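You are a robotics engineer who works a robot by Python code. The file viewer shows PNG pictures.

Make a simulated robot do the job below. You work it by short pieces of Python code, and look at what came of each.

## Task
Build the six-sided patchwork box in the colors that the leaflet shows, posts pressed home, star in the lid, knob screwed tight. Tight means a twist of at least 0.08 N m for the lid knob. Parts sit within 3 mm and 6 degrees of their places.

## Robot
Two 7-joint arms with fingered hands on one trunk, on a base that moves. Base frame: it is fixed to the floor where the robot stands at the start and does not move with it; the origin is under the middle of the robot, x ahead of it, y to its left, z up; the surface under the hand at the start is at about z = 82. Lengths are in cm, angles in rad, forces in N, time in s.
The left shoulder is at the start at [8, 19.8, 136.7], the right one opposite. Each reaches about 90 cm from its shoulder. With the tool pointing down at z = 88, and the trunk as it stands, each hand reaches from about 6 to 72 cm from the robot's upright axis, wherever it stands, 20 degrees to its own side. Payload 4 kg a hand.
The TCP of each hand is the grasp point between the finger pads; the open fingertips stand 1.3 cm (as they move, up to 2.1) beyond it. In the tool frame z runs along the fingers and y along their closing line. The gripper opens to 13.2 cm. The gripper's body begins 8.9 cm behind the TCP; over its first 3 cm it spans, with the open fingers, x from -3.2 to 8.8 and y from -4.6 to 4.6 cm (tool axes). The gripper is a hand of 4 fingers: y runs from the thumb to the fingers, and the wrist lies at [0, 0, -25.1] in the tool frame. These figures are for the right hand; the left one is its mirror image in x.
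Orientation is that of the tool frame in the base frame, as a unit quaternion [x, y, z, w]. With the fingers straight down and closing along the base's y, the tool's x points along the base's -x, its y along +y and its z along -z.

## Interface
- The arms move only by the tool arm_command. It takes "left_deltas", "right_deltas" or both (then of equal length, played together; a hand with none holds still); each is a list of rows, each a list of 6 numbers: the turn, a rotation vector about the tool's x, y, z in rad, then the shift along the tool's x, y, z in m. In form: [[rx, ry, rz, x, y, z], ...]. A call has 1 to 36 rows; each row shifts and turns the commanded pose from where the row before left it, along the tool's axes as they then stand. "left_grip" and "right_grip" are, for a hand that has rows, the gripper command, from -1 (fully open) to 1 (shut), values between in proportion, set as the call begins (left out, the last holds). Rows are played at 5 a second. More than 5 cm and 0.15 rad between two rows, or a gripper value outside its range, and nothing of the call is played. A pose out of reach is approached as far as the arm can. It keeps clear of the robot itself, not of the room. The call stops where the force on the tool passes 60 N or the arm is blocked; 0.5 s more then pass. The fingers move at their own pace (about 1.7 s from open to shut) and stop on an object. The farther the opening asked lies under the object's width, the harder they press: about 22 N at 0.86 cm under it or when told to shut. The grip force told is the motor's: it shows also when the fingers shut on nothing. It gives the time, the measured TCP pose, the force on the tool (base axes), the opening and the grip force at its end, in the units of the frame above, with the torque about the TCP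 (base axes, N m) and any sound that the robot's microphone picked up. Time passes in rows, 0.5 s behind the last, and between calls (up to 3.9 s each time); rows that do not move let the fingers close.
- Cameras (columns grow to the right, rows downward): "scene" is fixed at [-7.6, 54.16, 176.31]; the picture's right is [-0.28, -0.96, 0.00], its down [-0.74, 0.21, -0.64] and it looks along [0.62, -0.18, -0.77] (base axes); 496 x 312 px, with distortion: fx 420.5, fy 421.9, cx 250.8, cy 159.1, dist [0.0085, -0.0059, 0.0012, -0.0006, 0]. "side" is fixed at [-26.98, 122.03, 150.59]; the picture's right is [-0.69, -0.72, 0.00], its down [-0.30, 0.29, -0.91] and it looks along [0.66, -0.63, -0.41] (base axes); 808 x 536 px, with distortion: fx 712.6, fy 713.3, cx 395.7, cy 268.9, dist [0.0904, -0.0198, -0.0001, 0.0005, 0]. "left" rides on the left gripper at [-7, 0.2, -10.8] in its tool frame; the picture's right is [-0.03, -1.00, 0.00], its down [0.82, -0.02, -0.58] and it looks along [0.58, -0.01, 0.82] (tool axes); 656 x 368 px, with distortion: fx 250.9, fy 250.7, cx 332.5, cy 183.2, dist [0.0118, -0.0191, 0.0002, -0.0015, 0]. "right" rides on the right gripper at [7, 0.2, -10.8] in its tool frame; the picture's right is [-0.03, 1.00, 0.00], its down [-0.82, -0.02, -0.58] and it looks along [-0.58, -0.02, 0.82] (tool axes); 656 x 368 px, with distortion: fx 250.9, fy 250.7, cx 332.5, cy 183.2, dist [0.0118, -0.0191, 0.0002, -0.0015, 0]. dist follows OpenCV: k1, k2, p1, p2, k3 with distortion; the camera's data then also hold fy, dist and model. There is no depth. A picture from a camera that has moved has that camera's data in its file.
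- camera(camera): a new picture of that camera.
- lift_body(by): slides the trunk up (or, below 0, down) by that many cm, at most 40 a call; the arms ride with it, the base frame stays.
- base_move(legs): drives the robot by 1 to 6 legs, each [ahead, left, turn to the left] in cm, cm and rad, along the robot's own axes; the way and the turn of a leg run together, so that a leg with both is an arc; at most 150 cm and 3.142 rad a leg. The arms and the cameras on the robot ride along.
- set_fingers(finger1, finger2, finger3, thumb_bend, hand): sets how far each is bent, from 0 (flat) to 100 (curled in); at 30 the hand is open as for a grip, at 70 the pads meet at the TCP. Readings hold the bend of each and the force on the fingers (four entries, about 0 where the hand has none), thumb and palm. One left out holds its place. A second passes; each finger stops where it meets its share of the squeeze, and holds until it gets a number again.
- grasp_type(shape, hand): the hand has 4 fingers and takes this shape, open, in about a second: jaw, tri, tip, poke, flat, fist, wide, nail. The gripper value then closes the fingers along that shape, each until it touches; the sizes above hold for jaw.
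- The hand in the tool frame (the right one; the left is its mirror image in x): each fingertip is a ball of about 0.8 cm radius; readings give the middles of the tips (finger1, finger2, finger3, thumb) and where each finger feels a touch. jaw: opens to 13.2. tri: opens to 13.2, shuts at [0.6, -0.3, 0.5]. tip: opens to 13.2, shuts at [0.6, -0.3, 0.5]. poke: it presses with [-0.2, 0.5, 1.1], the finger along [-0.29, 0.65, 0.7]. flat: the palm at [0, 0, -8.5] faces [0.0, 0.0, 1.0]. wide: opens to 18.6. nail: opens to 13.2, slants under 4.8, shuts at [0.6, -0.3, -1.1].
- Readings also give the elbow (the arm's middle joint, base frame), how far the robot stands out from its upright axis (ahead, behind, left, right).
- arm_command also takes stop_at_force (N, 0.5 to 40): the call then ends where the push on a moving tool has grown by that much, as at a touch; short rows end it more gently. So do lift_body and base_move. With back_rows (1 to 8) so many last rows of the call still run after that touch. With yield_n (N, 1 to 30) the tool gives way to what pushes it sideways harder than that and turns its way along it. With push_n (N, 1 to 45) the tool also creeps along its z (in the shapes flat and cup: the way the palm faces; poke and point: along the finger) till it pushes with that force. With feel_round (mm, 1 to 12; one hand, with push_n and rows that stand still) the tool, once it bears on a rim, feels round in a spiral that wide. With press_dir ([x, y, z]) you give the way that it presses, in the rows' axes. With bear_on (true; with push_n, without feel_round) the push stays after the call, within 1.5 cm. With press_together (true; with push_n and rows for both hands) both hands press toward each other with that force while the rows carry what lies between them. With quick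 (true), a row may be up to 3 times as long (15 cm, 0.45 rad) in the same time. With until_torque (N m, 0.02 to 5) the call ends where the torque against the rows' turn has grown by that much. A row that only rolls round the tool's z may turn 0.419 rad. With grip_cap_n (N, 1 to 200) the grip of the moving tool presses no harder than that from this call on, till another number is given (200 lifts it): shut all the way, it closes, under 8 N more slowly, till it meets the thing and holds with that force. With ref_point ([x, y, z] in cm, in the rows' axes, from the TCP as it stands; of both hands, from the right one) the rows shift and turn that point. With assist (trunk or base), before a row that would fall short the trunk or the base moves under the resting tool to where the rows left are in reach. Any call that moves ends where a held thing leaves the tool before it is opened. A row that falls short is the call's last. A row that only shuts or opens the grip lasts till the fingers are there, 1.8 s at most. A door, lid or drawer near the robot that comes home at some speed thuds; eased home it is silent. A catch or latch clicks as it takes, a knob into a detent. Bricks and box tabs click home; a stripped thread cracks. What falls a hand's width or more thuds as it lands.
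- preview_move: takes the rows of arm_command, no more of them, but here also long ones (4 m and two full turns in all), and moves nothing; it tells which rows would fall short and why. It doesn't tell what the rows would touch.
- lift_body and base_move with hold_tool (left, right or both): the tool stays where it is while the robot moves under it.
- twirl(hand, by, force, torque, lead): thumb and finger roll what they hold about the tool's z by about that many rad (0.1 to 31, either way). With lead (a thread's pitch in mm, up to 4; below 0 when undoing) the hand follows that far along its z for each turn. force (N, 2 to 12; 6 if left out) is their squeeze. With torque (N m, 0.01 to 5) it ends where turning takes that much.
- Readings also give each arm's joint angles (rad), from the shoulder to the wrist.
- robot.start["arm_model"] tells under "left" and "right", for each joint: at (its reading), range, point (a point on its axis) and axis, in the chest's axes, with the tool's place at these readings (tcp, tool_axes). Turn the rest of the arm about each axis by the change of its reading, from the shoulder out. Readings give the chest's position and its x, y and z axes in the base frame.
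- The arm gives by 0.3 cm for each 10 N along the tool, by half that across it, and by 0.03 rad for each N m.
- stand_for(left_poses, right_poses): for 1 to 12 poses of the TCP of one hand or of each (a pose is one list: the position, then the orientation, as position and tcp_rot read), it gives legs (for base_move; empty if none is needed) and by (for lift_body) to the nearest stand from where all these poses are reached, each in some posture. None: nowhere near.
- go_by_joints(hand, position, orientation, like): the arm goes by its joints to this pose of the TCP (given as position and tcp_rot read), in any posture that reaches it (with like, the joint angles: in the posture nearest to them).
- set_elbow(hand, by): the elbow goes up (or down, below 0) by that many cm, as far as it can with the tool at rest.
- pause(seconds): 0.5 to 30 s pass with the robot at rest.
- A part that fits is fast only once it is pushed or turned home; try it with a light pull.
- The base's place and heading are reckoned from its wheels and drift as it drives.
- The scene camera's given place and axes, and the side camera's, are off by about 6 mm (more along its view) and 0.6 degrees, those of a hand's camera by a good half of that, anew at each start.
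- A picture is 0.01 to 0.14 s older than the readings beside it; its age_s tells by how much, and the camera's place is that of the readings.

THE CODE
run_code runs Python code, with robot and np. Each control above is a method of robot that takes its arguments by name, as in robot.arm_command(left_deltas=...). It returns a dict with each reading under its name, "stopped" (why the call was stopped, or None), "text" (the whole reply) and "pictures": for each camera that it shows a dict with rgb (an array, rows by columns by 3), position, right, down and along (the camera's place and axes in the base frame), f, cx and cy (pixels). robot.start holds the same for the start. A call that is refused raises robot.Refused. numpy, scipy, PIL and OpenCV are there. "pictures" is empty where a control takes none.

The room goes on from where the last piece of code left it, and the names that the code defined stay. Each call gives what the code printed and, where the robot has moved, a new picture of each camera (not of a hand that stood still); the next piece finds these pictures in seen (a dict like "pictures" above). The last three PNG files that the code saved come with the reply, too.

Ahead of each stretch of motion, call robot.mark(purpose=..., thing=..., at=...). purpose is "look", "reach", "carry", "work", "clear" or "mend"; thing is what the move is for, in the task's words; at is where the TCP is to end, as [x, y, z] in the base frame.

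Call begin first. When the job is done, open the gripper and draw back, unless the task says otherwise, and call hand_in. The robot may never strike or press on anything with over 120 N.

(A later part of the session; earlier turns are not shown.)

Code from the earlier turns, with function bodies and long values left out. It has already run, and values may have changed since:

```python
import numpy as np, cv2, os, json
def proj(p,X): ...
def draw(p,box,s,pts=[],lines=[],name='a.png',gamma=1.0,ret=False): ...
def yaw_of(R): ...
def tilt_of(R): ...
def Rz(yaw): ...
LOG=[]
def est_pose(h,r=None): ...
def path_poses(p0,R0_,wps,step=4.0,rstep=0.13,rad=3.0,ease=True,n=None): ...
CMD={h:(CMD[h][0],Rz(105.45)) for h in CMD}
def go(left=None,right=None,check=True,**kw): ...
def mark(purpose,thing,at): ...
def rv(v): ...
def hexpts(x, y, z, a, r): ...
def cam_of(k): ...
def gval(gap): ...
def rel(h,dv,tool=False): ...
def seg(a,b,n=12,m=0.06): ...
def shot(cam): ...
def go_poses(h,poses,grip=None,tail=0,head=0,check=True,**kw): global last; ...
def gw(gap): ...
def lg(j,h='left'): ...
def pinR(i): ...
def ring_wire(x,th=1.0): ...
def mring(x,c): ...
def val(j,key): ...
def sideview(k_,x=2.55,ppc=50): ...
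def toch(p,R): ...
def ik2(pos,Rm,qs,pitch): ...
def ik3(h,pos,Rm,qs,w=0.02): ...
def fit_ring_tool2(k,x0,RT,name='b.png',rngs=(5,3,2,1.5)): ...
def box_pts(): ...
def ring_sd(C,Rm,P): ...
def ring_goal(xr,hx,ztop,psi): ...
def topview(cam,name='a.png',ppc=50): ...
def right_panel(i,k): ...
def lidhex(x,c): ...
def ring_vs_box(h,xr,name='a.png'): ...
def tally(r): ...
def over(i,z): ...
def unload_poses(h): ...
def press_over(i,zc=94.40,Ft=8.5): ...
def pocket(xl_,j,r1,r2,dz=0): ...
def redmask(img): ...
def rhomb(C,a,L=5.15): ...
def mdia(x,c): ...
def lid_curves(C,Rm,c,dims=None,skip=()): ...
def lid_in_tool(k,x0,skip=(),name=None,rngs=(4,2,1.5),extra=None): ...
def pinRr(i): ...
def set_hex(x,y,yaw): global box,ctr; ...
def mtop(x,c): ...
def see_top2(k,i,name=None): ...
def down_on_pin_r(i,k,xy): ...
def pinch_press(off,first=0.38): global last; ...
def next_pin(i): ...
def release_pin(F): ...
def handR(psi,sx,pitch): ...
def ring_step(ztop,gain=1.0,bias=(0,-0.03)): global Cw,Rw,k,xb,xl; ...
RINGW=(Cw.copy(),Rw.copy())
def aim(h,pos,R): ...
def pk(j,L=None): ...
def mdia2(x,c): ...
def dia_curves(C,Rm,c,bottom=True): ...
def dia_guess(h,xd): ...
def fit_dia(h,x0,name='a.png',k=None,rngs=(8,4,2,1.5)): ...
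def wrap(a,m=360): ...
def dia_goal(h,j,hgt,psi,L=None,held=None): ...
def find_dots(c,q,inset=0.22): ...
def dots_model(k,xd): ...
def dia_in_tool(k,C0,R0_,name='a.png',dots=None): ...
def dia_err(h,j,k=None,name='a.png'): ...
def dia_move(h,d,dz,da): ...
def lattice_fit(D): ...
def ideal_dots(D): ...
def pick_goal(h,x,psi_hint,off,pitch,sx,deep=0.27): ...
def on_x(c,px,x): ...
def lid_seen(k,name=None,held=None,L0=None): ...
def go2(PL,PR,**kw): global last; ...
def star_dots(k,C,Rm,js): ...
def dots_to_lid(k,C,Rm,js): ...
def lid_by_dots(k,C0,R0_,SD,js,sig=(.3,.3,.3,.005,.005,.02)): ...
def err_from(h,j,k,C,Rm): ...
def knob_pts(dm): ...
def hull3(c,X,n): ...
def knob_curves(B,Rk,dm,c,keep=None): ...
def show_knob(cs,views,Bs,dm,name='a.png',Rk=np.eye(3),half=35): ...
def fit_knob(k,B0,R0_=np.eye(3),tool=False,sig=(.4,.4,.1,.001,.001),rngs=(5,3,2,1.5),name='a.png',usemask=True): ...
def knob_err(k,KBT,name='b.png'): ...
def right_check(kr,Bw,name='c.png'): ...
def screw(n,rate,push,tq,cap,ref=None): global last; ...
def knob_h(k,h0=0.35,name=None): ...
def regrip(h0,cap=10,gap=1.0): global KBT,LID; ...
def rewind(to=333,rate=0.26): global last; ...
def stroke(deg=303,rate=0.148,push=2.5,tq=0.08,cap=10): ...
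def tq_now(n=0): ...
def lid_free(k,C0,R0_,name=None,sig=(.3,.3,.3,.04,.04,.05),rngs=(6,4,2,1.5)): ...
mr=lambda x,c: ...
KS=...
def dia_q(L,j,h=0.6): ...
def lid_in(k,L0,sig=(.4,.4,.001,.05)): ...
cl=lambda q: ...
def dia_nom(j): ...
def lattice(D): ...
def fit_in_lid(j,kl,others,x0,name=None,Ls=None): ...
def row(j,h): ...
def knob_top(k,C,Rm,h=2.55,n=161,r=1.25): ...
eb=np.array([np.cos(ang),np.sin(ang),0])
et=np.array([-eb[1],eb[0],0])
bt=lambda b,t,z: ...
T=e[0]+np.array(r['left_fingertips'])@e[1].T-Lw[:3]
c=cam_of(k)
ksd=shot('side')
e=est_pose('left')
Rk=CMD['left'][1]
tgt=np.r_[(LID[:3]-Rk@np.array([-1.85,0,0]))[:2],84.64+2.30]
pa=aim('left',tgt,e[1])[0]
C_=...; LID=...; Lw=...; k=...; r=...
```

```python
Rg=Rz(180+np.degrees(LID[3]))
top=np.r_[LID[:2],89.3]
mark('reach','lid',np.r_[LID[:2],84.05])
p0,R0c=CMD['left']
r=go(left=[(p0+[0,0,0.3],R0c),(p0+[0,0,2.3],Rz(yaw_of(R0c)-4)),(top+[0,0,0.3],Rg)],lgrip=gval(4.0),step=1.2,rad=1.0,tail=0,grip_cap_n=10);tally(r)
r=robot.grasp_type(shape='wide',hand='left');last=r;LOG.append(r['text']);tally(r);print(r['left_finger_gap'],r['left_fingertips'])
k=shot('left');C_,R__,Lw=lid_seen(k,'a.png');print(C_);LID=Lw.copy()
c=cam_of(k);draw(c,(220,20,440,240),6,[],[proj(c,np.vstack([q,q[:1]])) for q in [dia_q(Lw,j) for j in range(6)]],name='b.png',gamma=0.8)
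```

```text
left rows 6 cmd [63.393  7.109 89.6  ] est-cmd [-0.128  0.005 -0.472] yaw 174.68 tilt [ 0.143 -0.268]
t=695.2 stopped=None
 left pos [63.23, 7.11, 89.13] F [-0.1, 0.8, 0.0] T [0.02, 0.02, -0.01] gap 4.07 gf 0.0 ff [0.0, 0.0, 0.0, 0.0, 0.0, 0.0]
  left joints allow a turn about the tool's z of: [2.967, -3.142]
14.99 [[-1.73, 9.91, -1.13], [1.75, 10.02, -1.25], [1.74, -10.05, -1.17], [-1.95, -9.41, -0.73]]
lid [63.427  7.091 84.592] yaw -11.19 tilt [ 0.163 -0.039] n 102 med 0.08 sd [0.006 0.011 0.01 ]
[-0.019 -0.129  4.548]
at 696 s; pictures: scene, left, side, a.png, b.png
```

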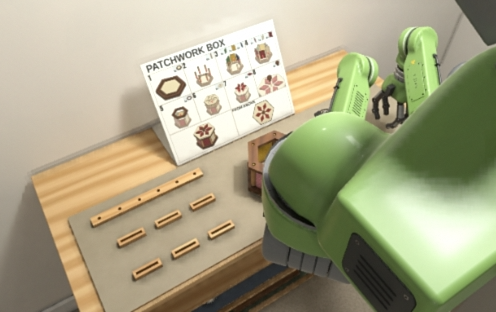

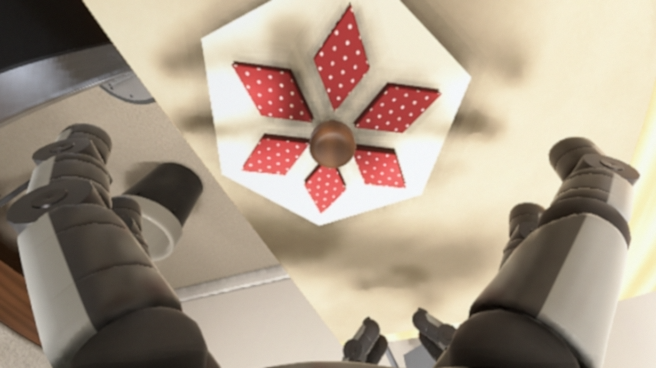

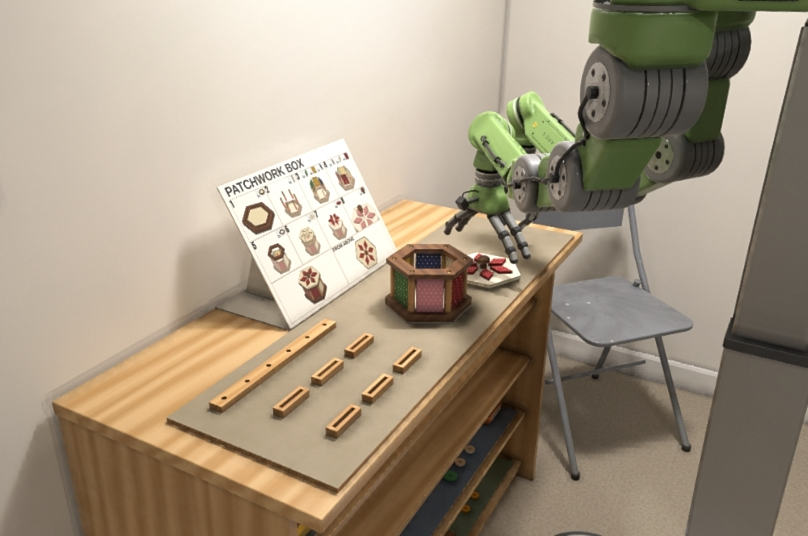

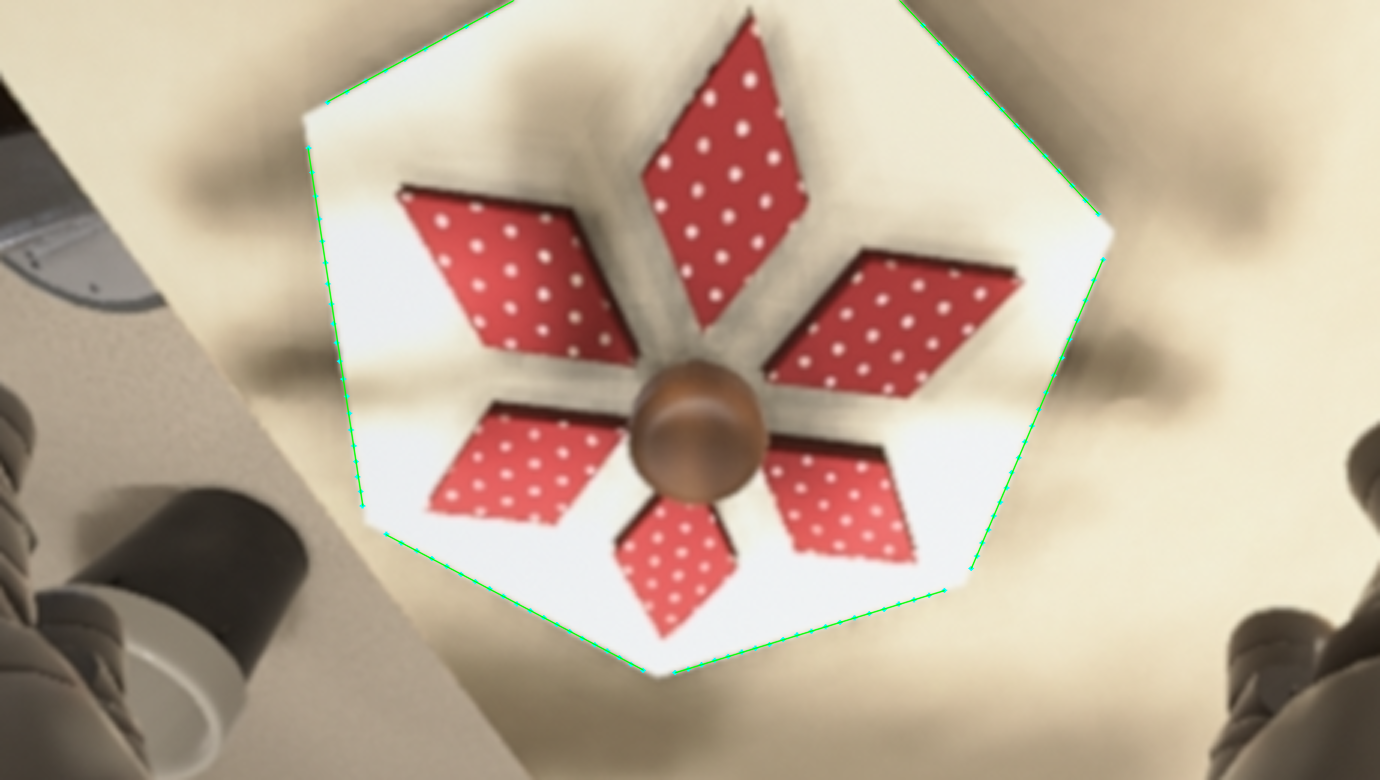

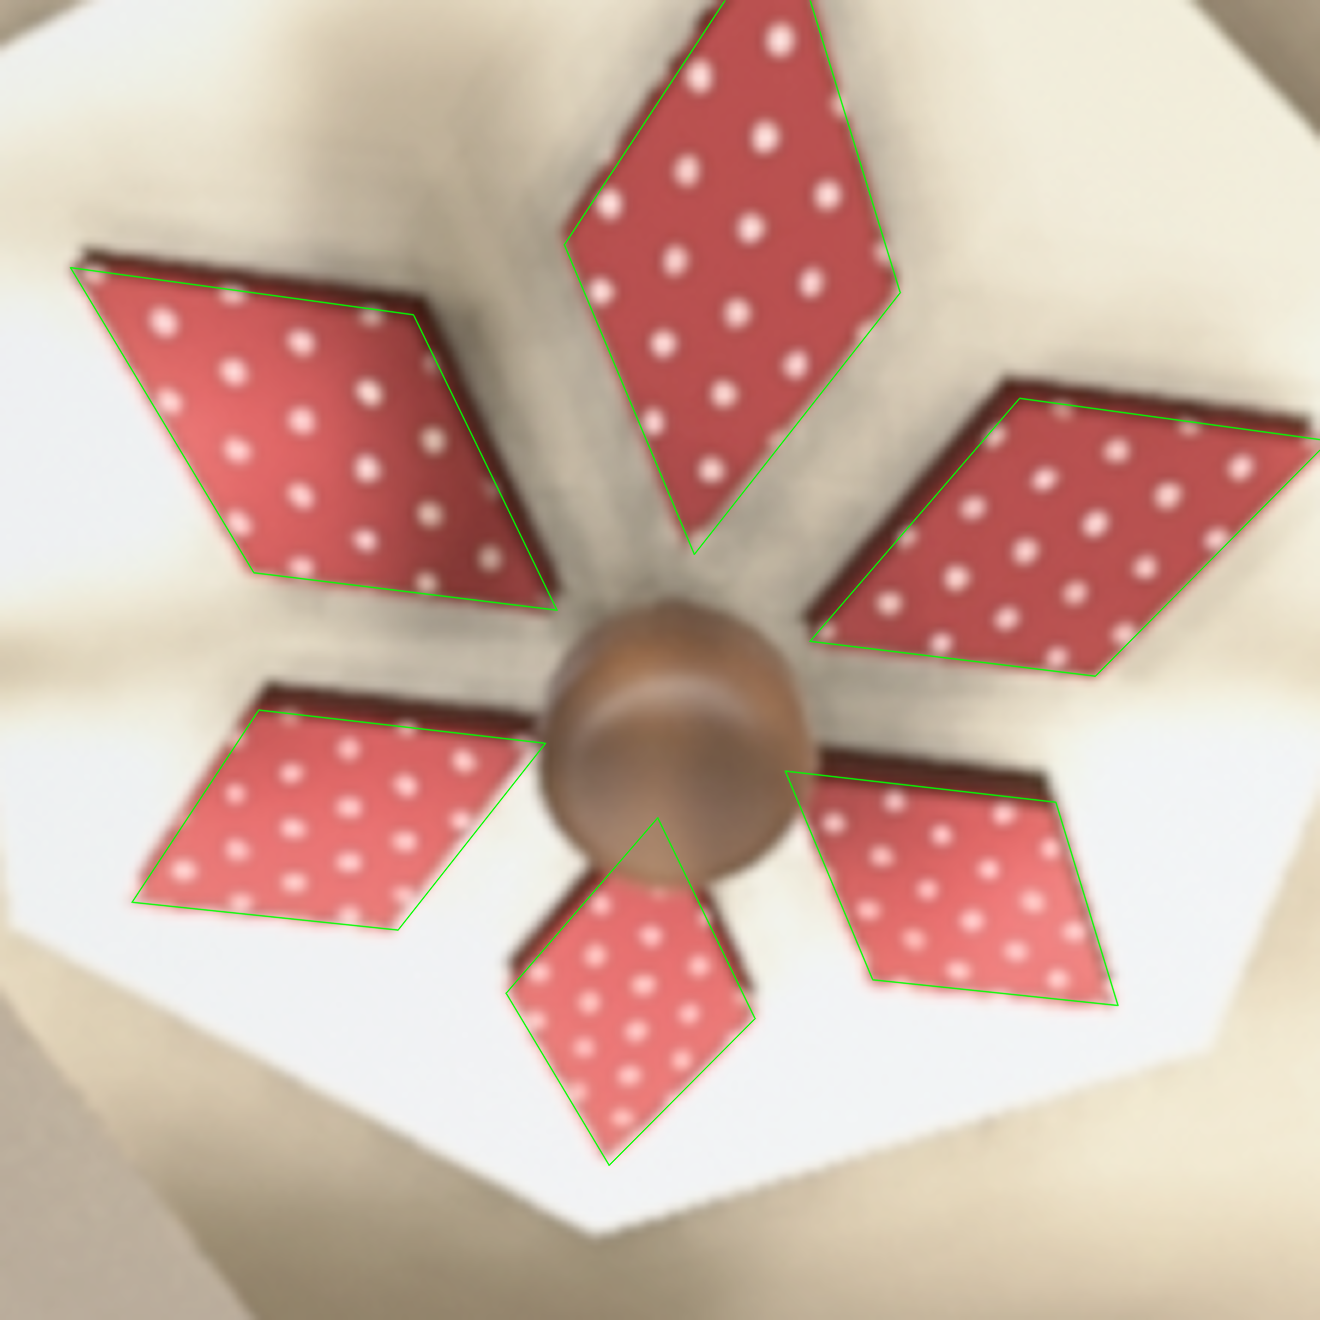

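```python
Rg=Rz(180+np.degrees(LID[3]));tg=np.r_[LID[:2],84.15]
mark('reach','lid',tg)
pa,Ra=aim('left',tg,Rg)
r=go(left=[(pa+[0,0,2.2],Ra),(pa,Ra)],lgrip=gw(16.3),step=1.5,tail=2,grip_cap_n=10);tally(r);print(r['left_fingertips'])
k=shot('left');C_,R__,Lw=lid_seen(k,'a.png');print(C_,'yaw in hand',np.degrees(Lw[3])+180-yaw_of(est_pose('left')[1]));LID=Lw.copy()
```

```text
left rows 5 cmd [63.538  7.097 84.611] est-cmd [-0.144  0.055 -0.457] yaw 168.56 tilt [-0.16   0.214]
t=698.1 stopped=None
 left pos [63.31, 7.09, 84.17] F [0.1, 0.8, 0.0] T [0.02, 0.02, -0.03] gap 16.52 gf 0.2 ff [0.1, 0.0, 0.1, 0.0, 0.2, 0.0]
  left_mean force: [-0.09, 0.04, 0.08]
  right_mean force: [0.0, -0.1, -0.32]
  left joints allow a turn about the tool's z of: [2.793, -3.142]
[[-1.75, 8.88, -0.53], [1.82, 8.93, -0.46], [1.83, -8.84, -0.49], [-1.92, -8.86, -0.49]]
lid [63.411  7.102 84.681] yaw -11.19 tilt [ 0.17  -0.178] n 103 med 0.07 sd [0.004 0.009 0.005]
[ 0.044 -0.024 -0.527] yaw in hand 0.24186792732217555
at 698 s; pictures: scene, left, side, a.png
```

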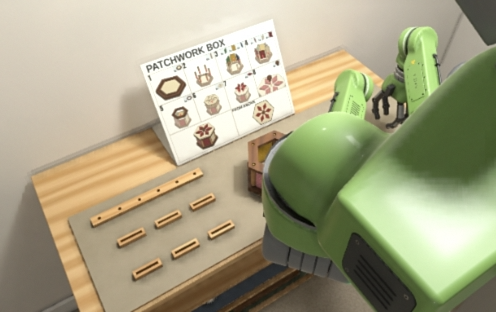

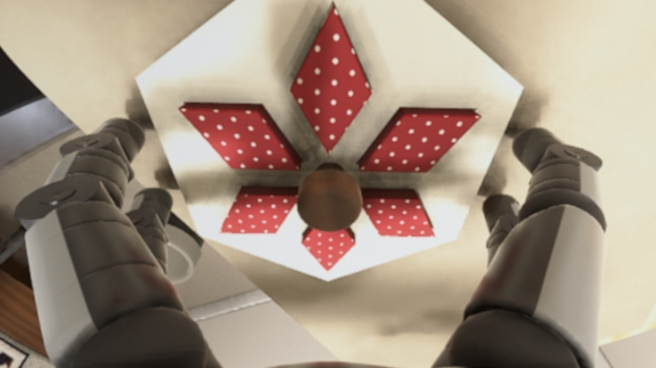

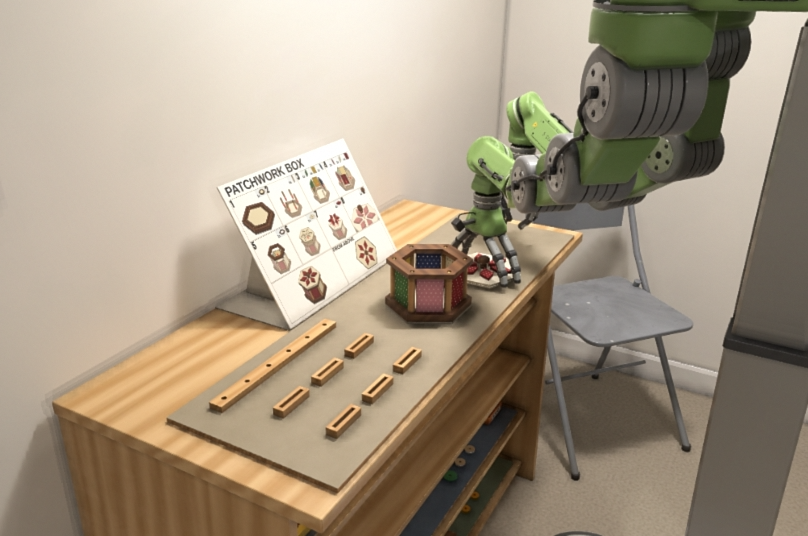

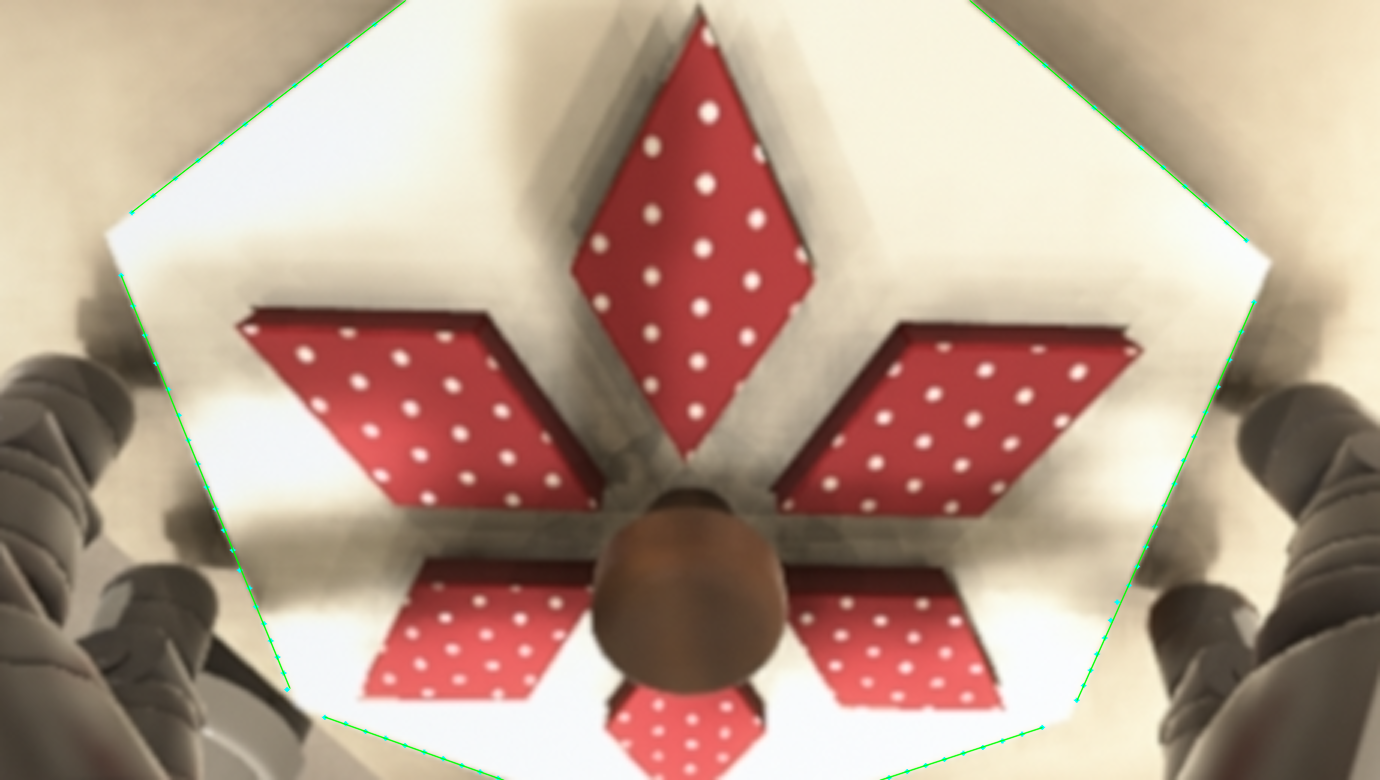

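```python
mark('reach','lid',np.r_[LID[:2],84.06])
r=go(left=[(CMD['left'][0]+[0,0,-0.08],Rz(0.24+180)@Rz(180).T@CMD['left'][1])],lgrip=gw(13.4),n=1,tail=3,grip_cap_n=10,check=False);tally(r);print(r['left_fingertips'])
ff=np.array(r['left_finger forces'])[[0,1,2,4]]
k=shot('left');C_g,R_g,Lw=lid_seen(k,None);print(C_g)
if ff.min()>4:
    mark('carry','lid',np.r_[RINGW[0][:2],95.4])
    r=go(left=[rel('left',[0,0,1.5])],n=3,tail=2,grip_cap_n=10,check=False);tally(r)
    k=shot('left');C_g,R_g=lid_free(k,C_g,R_g,'a.png')
```

```text
left rows 1 cmd [63.538  7.097 84.531] est-cmd [-0.005 -0.037 -0.332] yaw 169.12 tilt [-0.285  0.143]
t=699.3 stopped=None
 left pos [63.46, 7.08, 84.21] F [-0.1, -0.4, 2.8] T [-0.01, 0.1, 0.0] gap 14.8 gf 10.6 ff [8.6, 9.6, 11.1, 0.0, 7.2, 0.0]
  left_mean force: [-0.09, 0.48, 2.4]
  left_touch: [[-1.85, 7.54, -0.3], [1.8, 7.52, -0.28], [1.85, -7.39, -0.35], [-1.93, -7.39, -0.24]]
  right_mean force: [0.09, -0.21, 0.14]
  left joints allow a turn about the tool's z of: [2.793, -3.142]
[[-1.84, 8.12, 0.09], [1.78, 8.12, 0.11], [1.77, -8.01, 0.1], [-1.81, -8.04, 0.12]]
lid [63.538  7.02  84.68 ] yaw -10.90 tilt [ 0.155 -0.069] n 98 med 0.08 sd [0.004 0.009 0.006]
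[ 0.037 -0.01  -0.481]
left rows 3 cmd [63.538  7.097 86.031] est-cmd [ 0.002 -0.03  -0.39 ] yaw 169.13 tilt [-0.181  0.19 ]
t=700.5 stopped=None
 left pos [63.46, 7.11, 85.71] F [0.2, 0.3, -0.1] T [0.01, 0.02, 0.02] gap 14.76 gf 9.7 ff [8.4, 9.3, 10.6, 0.0, 7.5, 0.0]
  left_mean force: [-0.36, 0.06, -1.29]
  left_touch: [[-1.81, 7.58, -0.25], [1.78, 7.57, -0.21], [1.73, -7.45, -0.24], [-1.92, -7.42, -0.19]]
  right_mean force: [0.38, -0.51, 0.31]
  left joints allow a turn about the tool's z of: [2.793, -3.142]
L380 tool [ 0.034 -0.009 -0.43 ] world [63.543  7.031 86.071] yaw -10.86 tilt [-0.091 -0.384] n 98 med 0.09 sd [0.005 0.009 0.008] [0.104 0.099 0.092]
at 701 s; pictures: scene, left, side, a.png
```

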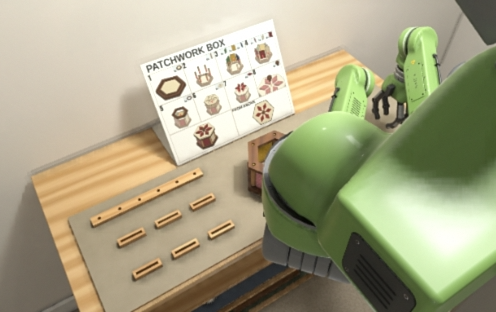

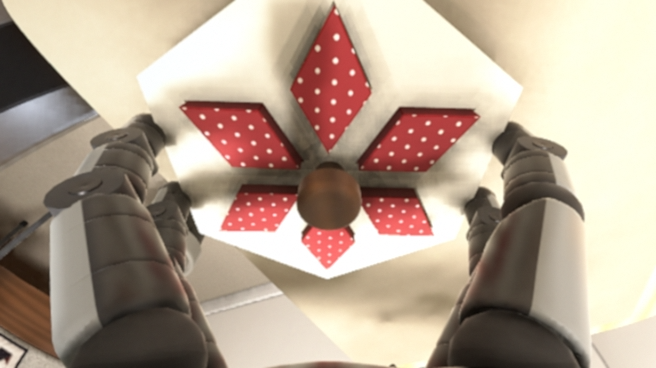

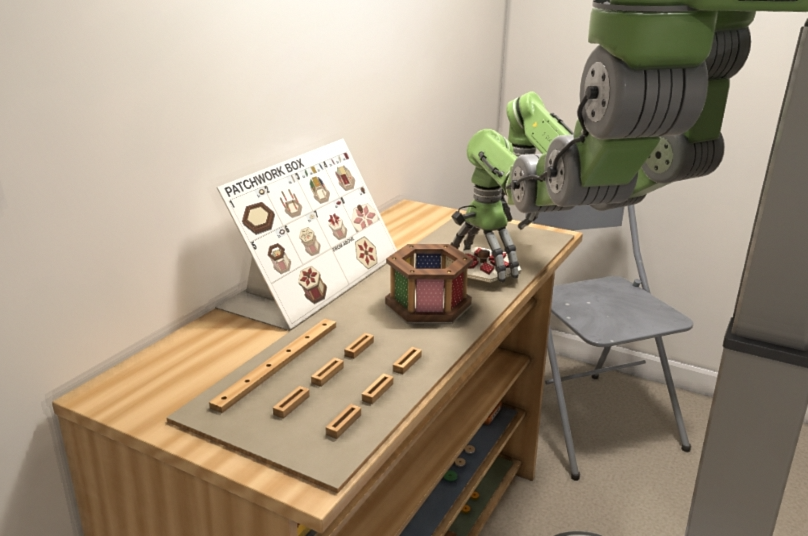

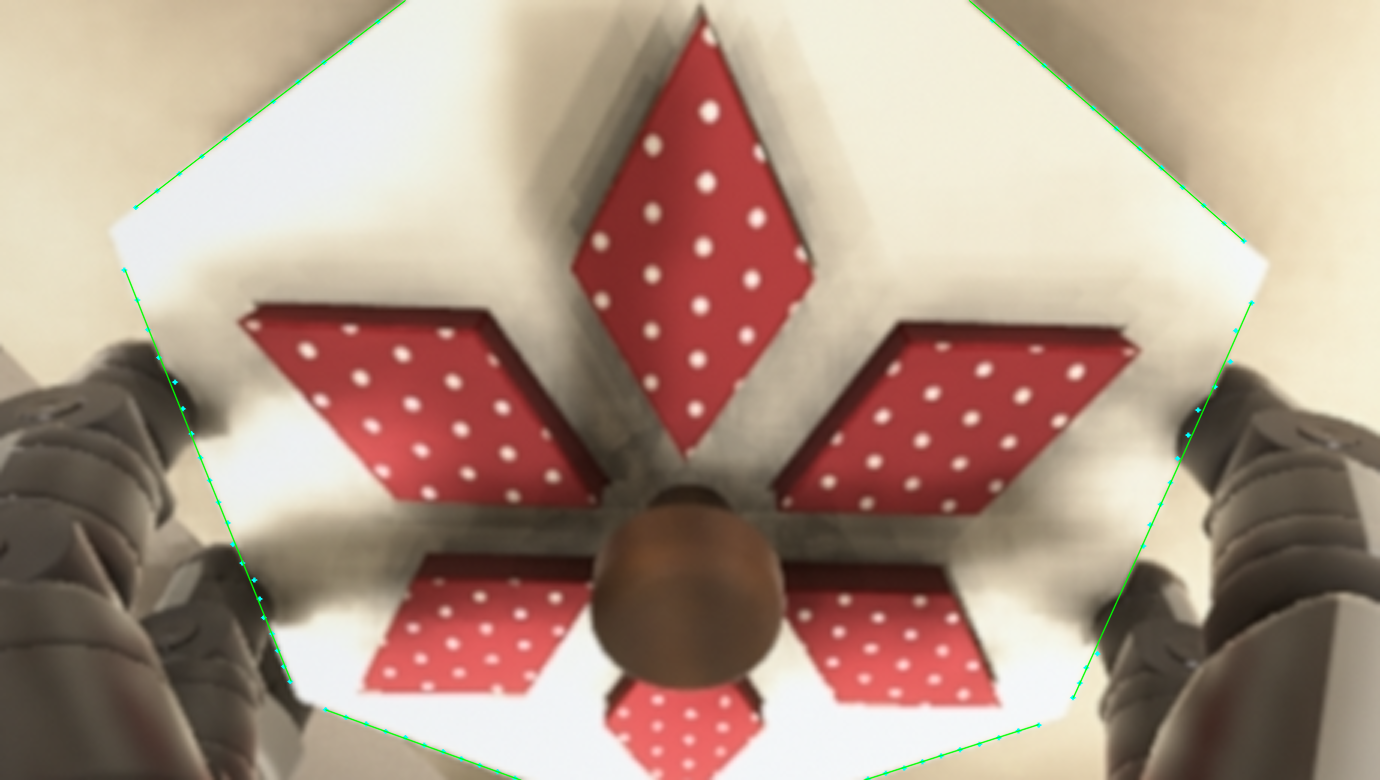

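```python
def tt(j,h):
    L=LOG[j].split('\n');g=lambda p:next((l.split(':',1)[1].strip() for l in L if l.startswith(p)),'')
    print(j,h[0],g('time_s'),g(h+'_position'),'gap',g(h+'_finger_gap'),'gf',g(h+'_finger_force:'),g(h+'_bend'),'\n     tips',g(h+'_fingertips'),'\n     touch',g(h+'_touch'))
first=[j for j in range(150,185) if 'right_touch' in LOG[j] and float([l for l in LOG[j].split('\n') if l.startswith('right_finger_gap')][0].split(':')[1])>13]
print(first)
for j in first[:3]+first[len(first)//2:len(first)//2+1]+first[-1:]:tt(j,'right')
for j in (225,227):tt(j,'right')
for j in (225,269,len(LOG)-2,len(LOG)-1):tt(j,'left')
r=robot.pause(seconds=1.5);last=r;LOG.append(r['text']);tally(r);print(r['left_finger forces'],r['left_mean force'])
k=shot('left');C_g2,R_g2=lid_free(k,C_g,R_g)
```

```text
[150, 151, 152, 153, 154, 155, 156, 157, 158, 159, 160, 161, 162, 163, 164, 165, 166, 167, 168, 169, 170, 171, 172, 173, 174, 175, 176, 177, 178, 179, 180, 181, 182, 183, 184]
150 r 292.1 [76.33, 4.18, 98.17] gap 14.55 gf 13.8 [25.0, 25.0, 24.0, 21.0] 
     tips [[1.77, 7.94, 0.13], [-1.81, 7.98, 0.16], [-1.8, -7.99, 0.26], [1.8, -8.03, 0.06]] 
     touch [[1.76, 7.37, -0.15], [-1.83, 7.31, -0.02], [-1.85, -7.47, 0.03], [1.75, -7.47, 0.01]]
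151 r 293.6 [76.32, 4.18, 98.17] gap 14.54 gf 13.7 [25.0, 25.0, 24.0, 21.0] 
     tips [[1.81, 8.05, 0.24], [-1.81, 7.98, 0.16], [-1.8, -7.99, 0.26], [1.82, -8.02, 0.16]] 
     touch [[1.75, 7.41, -0.18], [-1.79, 7.36, -0.01], [-1.76, -7.4, 0.01], [1.81, -7.52, 0.02]]
152 r 294.9 [76.32, 4.17, 98.18] gap 14.54 gf 14.1 [25.0, 25.0, 24.0, 21.0] 
     tips [[1.81, 8.05, 0.24], [-1.81, 7.98, 0.16], [-1.8, -7.99, 0.26], [1.82, -8.02, 0.16]] 
     touch [[1.8, 7.42, -0.14], [-1.8, 7.43, -0.04], [-1.79, -7.47, 0.04], [1.82, -7.55, 0.02]]
167 r 315.5 [76.31, 4.17, 98.31] gap 14.6 gf 14.0 [25.0, 25.0, 25.0, 19.0] 
     tips [[1.8, 8.03, 0.04], [-1.85, 8.0, 0.23], [-1.77, -7.96, 0.18], [1.77, -8.03, 0.07]] 
     touch [[1.82, 7.43, -0.05], [-1.83, 7.4, 0.03], [-1.81, -7.49, -0.02], [1.84, -7.55, -0.11]]
184 r 341.3 [76.29, 4.17, 98.3] gap 14.54 gf 13.8 [25.0, 25.0, 25.0, 20.0] 
     tips [[1.8, 8.03, 0.04], [-1.85, 8.0, 0.23], [-1.77, -7.96, 0.18], [1.91, -8.1, 0.24]] 
     touch [[1.71, 7.35, -0.18], [-1.82, 7.46, -0.02], [-1.85, -7.5, 0.04], [1.97, -7.4, 0.03]]
225 r 432.9 [80.49, -11.23, 86.39] gap 14.95 gf 10.4 [25.0, 24.0, 24.0, 19.0] 
     tips [[1.8, 8.04, 0.12], [-1.83, 7.92, 0.17], [-1.77, -8.08, 0.08], [1.87, -8.04, 0.09]] 
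     touch [[1.75, 7.45, -0.44], [-1.78, 7.43, -0.34], [-1.88, -7.46, -0.41], [1.8, -7.48, -0.27]]
227 r 438.5 [62.59, 8.34, 84.1] gap 14.95 gf 9.8 [25.0, 24.0, 24.0, 19.0] 
     tips [[1.8, 8.04, 0.12], [-1.86, 8.04, 0.09], [-1.77, -8.08, 0.08], [1.87, -8.04, 0.09]] 
     touch [[1.83, 7.38, -0.39], [-1.87, 7.38, -0.37], [-1.74, -7.48, -0.32], [1.78, -7.46, -0.3]]
225 l 432.9 [61.35, 26.88, 95.21] gap 14.91 gf 10.2 [24.0, 24.0, 23.0, 20.0] 
     tips [[-1.76, 8.0, 0.09], [1.81, 7.99, 0.09], [1.82, -8.23, 0.05], [-1.83, -8.16, 0.13]] 
     touch [[-1.86, 7.44, -0.53], [1.74, 7.4, -0.63], [1.8, -7.51, -0.5], [-1.88, -7.51, -0.45]]
269 l 499.2 [61.36, 26.91, 93.54] gap 14.89 gf 10.1 [24.0, 24.0, 24.0, 21.0] 
     tips [[-1.79, 7.98, 0.1], [1.75, 8.11, 0.11], [1.8, -8.06, -0.01], [-1.93, -7.98, 0.11]] 
     touch [[-1.79, 7.38, -0.49], [1.88, 7.44, -0.6], [1.83, -7.49, -0.52], [-1.83, -7.45, -0.52]]
349 l 699.3 [63.46, 7.08, 84.21] gap 14.8 gf 10.6 [24.0, 24.0, 24.0, 20.0] 
     tips [[-1.84, 8.12, 0.09], [1.78, 8.12, 0.11], [1.77, -8.01, 0.1], [-1.81, -8.04, 0.12]] 
     touch [[-1.85, 7.54, -0.3], [1.8, 7.52, -0.28], [1.85, -7.39, -0.35], [-1.93, -7.39, -0.24]]
350 l 700.5 [63.46, 7.11, 85.71] gap 14.76 gf 9.7 [24.0, 24.0, 24.0, 20.0] 
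     tips [[-1.84, 8.12, 0.09], [1.78, 8.12, 0.11], [1.77, -8.01, 0.1], [-1.81, -8.04, 0.12]] 
     touch [[-1.81, 7.58, -0.25], [1.78, 7.57, -0.21], [1.73, -7.45, -0.24], [-1.92, -7.42, -0.19]]
[8.4, 9.4, 10.6, 0.0, 7.5, 0.1] [0.05, -0.11, -1.57]
L381 tool [ 0.034 -0.008 -0.432] world [63.543  7.031 86.083] yaw -10.85 tilt [-0.153 -0.415] n 92 med 0.08 sd [0.005 0.009 0.008] [0.105 0.096 0.092]
at 702 s; pictures: scene, side
```

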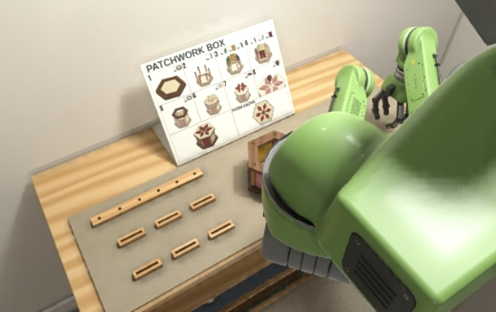

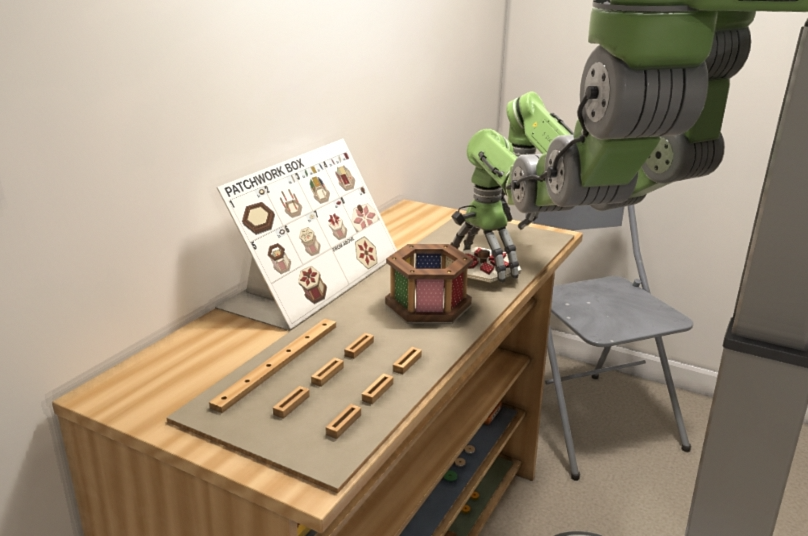

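```python
mark('mend','lid',np.r_[LID[:2],84.0])
p0,R0c=CMD['left']
r=go(left=[(np.r_[p0[:2],84.58],R0c)],n=3,tail=0,grip_cap_n=10,check=False,quiet=True);tally(r);print(r['left_position'],r['left_contact_force'])
r=go(left=[(np.r_[p0[:2],84.30],R0c)],lgrip=gw(15.7),head=1,n=1,tail=1,grip_cap_n=10,check=False);tally(r)
k=shot('left');C_g,R_g,Lw=lid_seen(k,None,None,np.r_[63.53,7.03,84.65,np.radians(-10.9)]);print(C_g);LID=Lw.copy()
```

```text
[63.42, 7.14, 84.24] [-0.2, -0.7, 0.7]
left rows 1 cmd [63.538  7.097 84.3  ] est-cmd [-0.068  0.057 -0.447] yaw 169.20 tilt [-0.287  0.273]
t=704.5 stopped=None
 left pos [63.47, 7.15, 83.91] F [0.1, -1.0, -0.6] T [0.01, 0.0, -0.02] gap 15.6 gf 0.1 ff [0.1, 0.0, 0.0, 0.1, 0.1, 0.1]
  left joints allow a turn about the tool's z of: [2.793, -3.142]
lid [63.499  7.104 84.677] yaw -10.81 tilt [ 0.177 -0.223] n 103 med 0.06 sd [0.004 0.008 0.005]
[ 0.04  -0.034 -0.825]
at 705 s; pictures: scene, left, side
```

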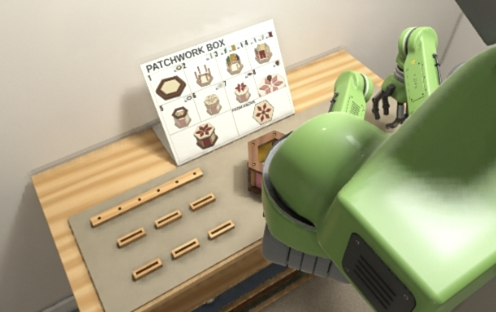

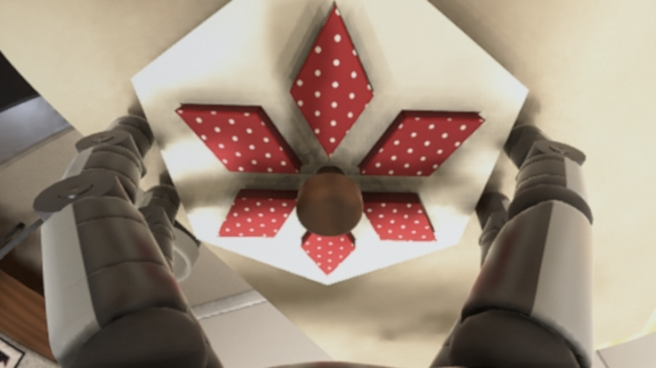

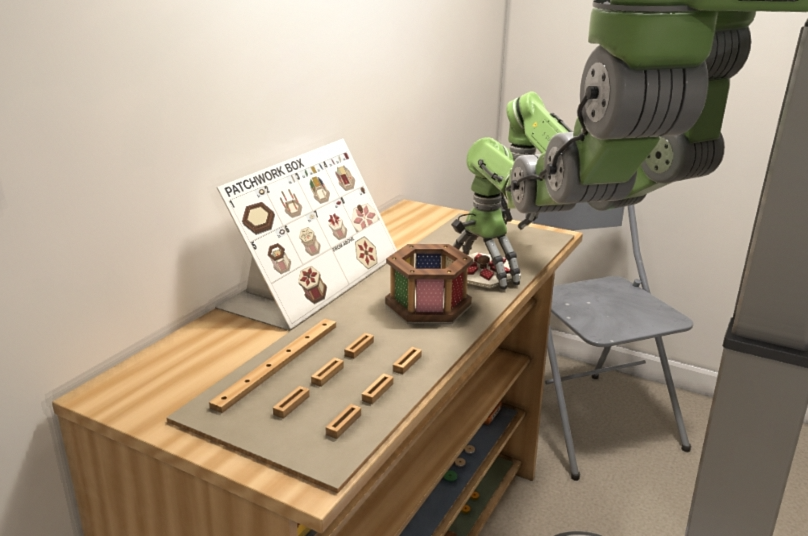

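```python
r=go(left=[rel('left',[0,0,0.06])],lgrip=gw(13.4),n=1,tail=3,grip_cap_n=10,check=False);tally(r);print(r['left_fingertips'])
ff=np.array(r['left_finger forces'])[[0,1,2,4]]
k=shot('left');C_g,R_g,Lw=lid_seen(k,None);print(C_g)
if ff.min()>4:
    mark('carry','lid',np.r_[RINGW[0][:2],95.2])
    r=go(left=[rel('left',[0,0,1.6])],n=3,tail=2,grip_cap_n=10,check=False);tally(r)
    k=shot('left');C_g,R_g=lid_free(k,C_g,R_g,'a.png')
```

```text
left rows 1 cmd [63.538  7.097 84.36 ] est-cmd [ 0.007  0.097 -0.428] yaw 169.13 tilt [-0.311  0.168]
t=705.9 stopped=None
 left pos [63.5, 7.19, 83.95] F [0.4, -0.1, 0.4] T [-0.01, 0.08, -0.01] gap 14.98 gf 10.5 ff [9.1, 7.6, 8.2, 0.0, 8.6, 0.0]
  left_mean force: [0.34, 0.34, 0.68]
  left_touch: [[-1.75, 7.36, -0.43], [1.83, 7.42, -0.5], [1.8, -7.47, -0.61], [-1.88, -7.46, -0.41]]
  right_mean force: [0.1, 0.2, -0.17]
  left joints allow a turn about the tool's z of: [2.793, -3.142]
[[-1.74, 8.1, 0.09], [1.79, 8.04, 0.08], [1.78, -8.09, -0.02], [-1.87, -8.1, 0.09]]
lid [63.602  7.143 84.625] yaw -10.88 tilt [ 0.1   -0.069] n 95 med 0.08 sd [0.004 0.009 0.006]
[ 0.038 -0.062 -0.693]
left rows 3 cmd [63.538  7.097 85.96 ] est-cmd [-0.176  0.006 -0.496] yaw 169.11 tilt [-0.12   0.286]
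t=707.0 stopped=None
 left pos [63.29, 7.13, 85.49] F [-0.2, -1.0, -1.6] T [0.02, 0.0, 0.0] gap 14.98 gf 9.4 ff [8.8, 7.5, 8.0, 0.0, 8.7, 0.0]
  left_mean force: [-0.3, 0.13, -1.04]
  left_touch: [[-1.8, 7.39, -0.51], [1.76, 7.43, -0.46], [1.92, -7.53, -0.57], [-1.9, -7.5, -0.45]]
  right_mean force: [-0.12, -0.13, -0.09]
  left joints allow a turn about the tool's z of: [2.793, -3.142]
L384 tool [ 0.037 -0.06  -0.661] world [63.415  7.052 86.125] yaw -10.88 tilt [-0.239 -0.51 ] n 84 med 0.08 sd [0.005 0.009 0.007] [0.102 0.089 0.091]
at 707 s; pictures: scene, left, side, a.png
```

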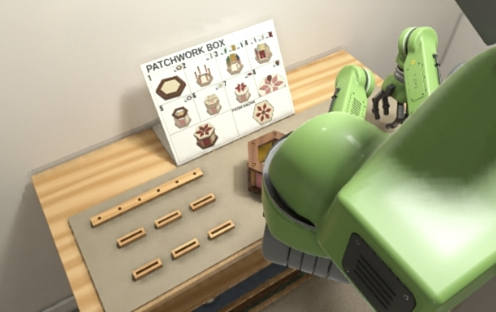

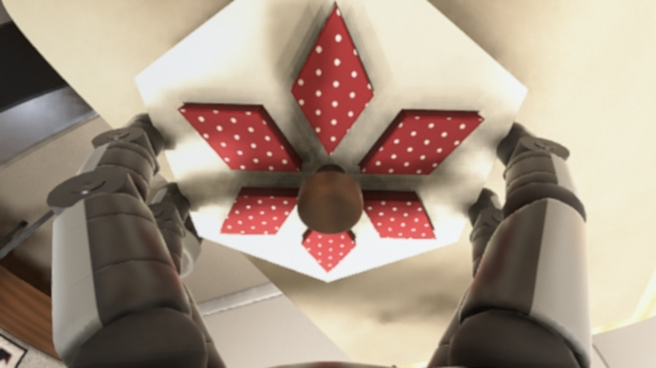

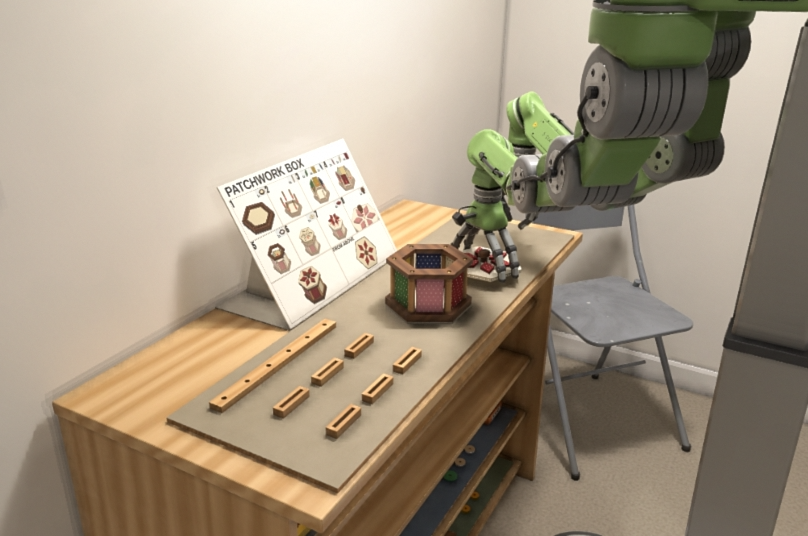

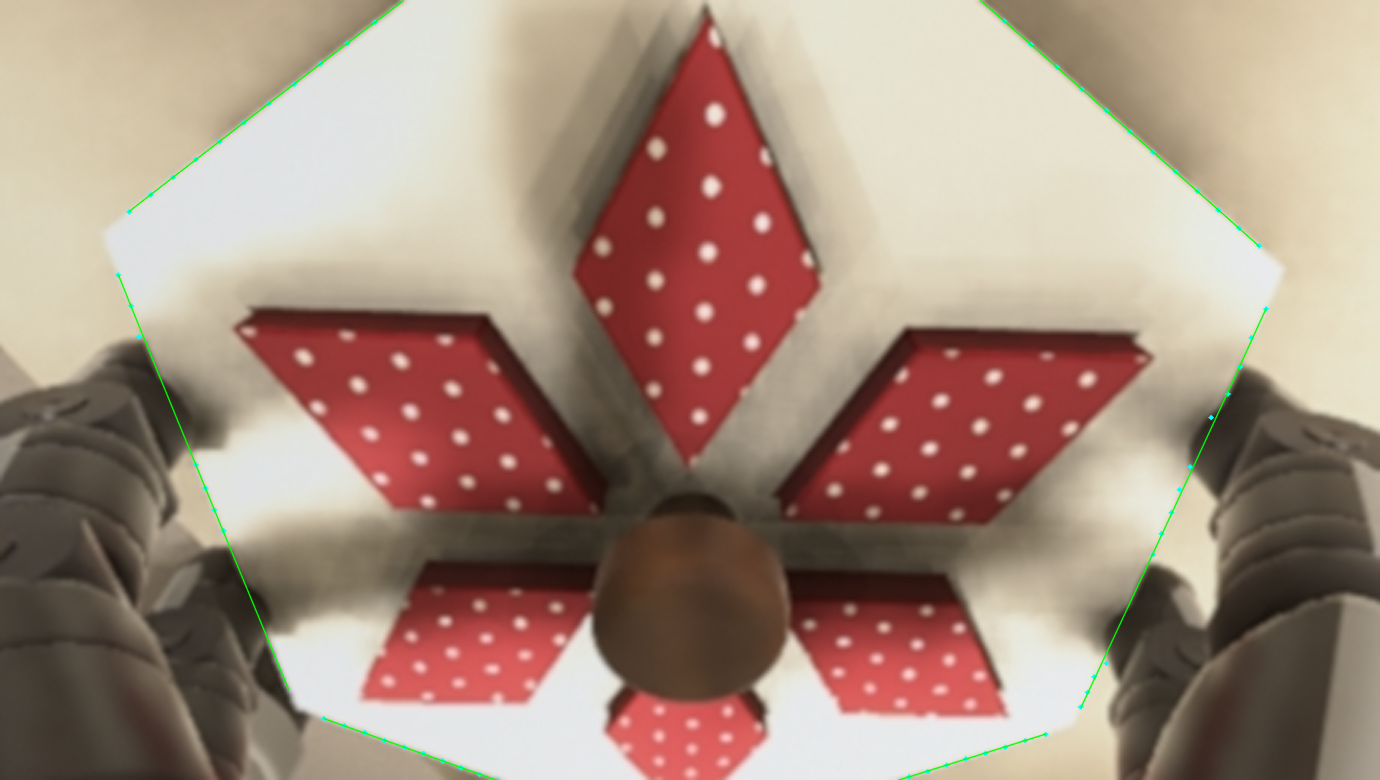

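```python
def lid_goal(C,Rm,ztop,xy=None,yaw=15.1):
    Rt=rv([0,0,np.radians(yaw)])@Rm.T   # hand orientation that makes the lid level at that yaw
    xy=RINGW[0][:2] if xy is None else xy
    return np.r_[xy,ztop]-Rt@C,Rt
pb,Rb=lid_goal(C_g,R_g,93.64+0.75+1.62);print(pb,yaw_of(Rb),tilt_of(Rb))
e=est_pose('left');w3=aim('left',pb,Rb);w3=(np.r_[pb[:2]+[0.03,0.0],w3[0][2]],w3[1])
p0,R0c=CMD['left'];zt=w3[0][2]+0.9
w1=(np.r_[p0[:2],zt],Rz(yaw_of(R0c)+7));w2=(np.r_[w3[0][:2]+0.15*(p0[:2]-w3[0][:2]),zt],Rz(yaw_of(w3[1])-1.5))
PP=path_poses(p0,R0c,[w1,w2,w3],1.0,0.2,1.6,False,600)
t=np.linspace(0,1,25)[1:];s=0.3*t+0.7*(t*t*(3-2*t))
CP=[PP[min(599,int(round(x*600))-1)] for x in s]
# clearance of lid and fingertips to the ring along the way
from matplotlib.path import Path
ringP=np.vstack([seg(q[i],q[(i+1)%6],30,0) for q in[hexpts(*RINGW[0],0.264,8.6)] for i in range(6)])
for p,R_ in CP:
    q=(ringP-(p-[0,0,0.5]))@R_;print('%.1f/%.1f'%(np.hypot(q[:,0],q[:,1]).min()-9.1,p[2]-0.5-1.0-93.64),end='  ')
mark('carry','lid',pb)
r=go_poses('left',CP,tail=3,grip_cap_n=10);tally(r);lg(len(LOG)-1)
k=shot('left');C_e,R_e=lid_free(k,C_g,R_g,'a.png');KH=k
KS=shot('side');draw(cam_of(KS),(350,170,520,330),6,name='b.png')
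print('ring',RINGW[0])
```

```text
[61.395 26.996 95.349] 195.0870193924041 [-0.225 -0.358]
Traceback (most recent call last):
  File "code271", line 13, in <module>
    from matplotlib.path import Path
ModuleNotFoundError: No module named 'matplotlib'
at 707 s; pictures: none, as the robot has not moved
```

```python
ringP=np.vstack([seg(q[i],q[(i+1)%6],30,0) for q in[hexpts(*RINGW[0],0.264,8.6)] for i in range(6)]);okp=True
for p,R_ in CP:
    q=(ringP-(p-[0,0,0.5]))@R_;a,b=np.hypot(q[:,0],q[:,1]).min()-9.1,p[2]-0.5-1.0-93.64;print('%.1f/%.1f'%(a,b),end='  ');okp&=(a>1.5 or b>0.55)
assert okp
mark('carry','lid',pb)
r=go_poses('left',CP,tail=3,grip_cap_n=10);tally(r);lg(len(LOG)-1)
k=shot('left');C_e,R_e=lid_free(k,C_g,R_g,'a.png');KH=k
KS=shot('side');draw(cam_of(KS),(350,170,520,330),6,name='b.png')
print('ring',RINGW[0])
```

```text
2.5/-8.7  2.5/-8.0  2.5/-7.1  2.5/-6.0  2.5/-4.8  2.5/-3.5  2.5/-2.0  2.5/-0.5  2.3/0.9  1.2/1.6  -0.4/1.6  -2.1/1.6  -3.8/1.6  -5.5/1.6  -7.0/1.6  -8.5/1.6  -8.2/1.6  -6.9/1.6  -5.6/1.6  -4.5/1.5  -3.5/1.3  -2.7/1.0  -2.1/0.9  -1.7/0.7  356 time_s: 712.6 | position: [61.25, 27.09, 95.27] | contact_force: [-0.2, -0.3, -1.1] | mean force: [-0.33, 0.08, -1.23] | torque: [0.02, -0.01, -0.01] | bend: [24.0, 24.0, 24.0, 18.0] | finger forces: [9.3, 6.8, 7.8, 0.0, 8.5, 0.0] | touch: [[-1.83, 7.46, -0.52], [1.85, 7.51, -0.43], [1.82, -7.4, -0.48], [-1.88, -7.44, -0.42]]
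L385 tool [ 0.055 -0.02  -0.676] world [61.369 27.02  95.968] yaw 14.75 tilt [ 0.155 -0.238] n 82 med 0.08 sd [0.007 0.012 0.012] [0.106 0.148 0.133]
ring [61.465 26.98  93.644]
at 713 s; pictures: scene, left, side, a.png, b.png
```

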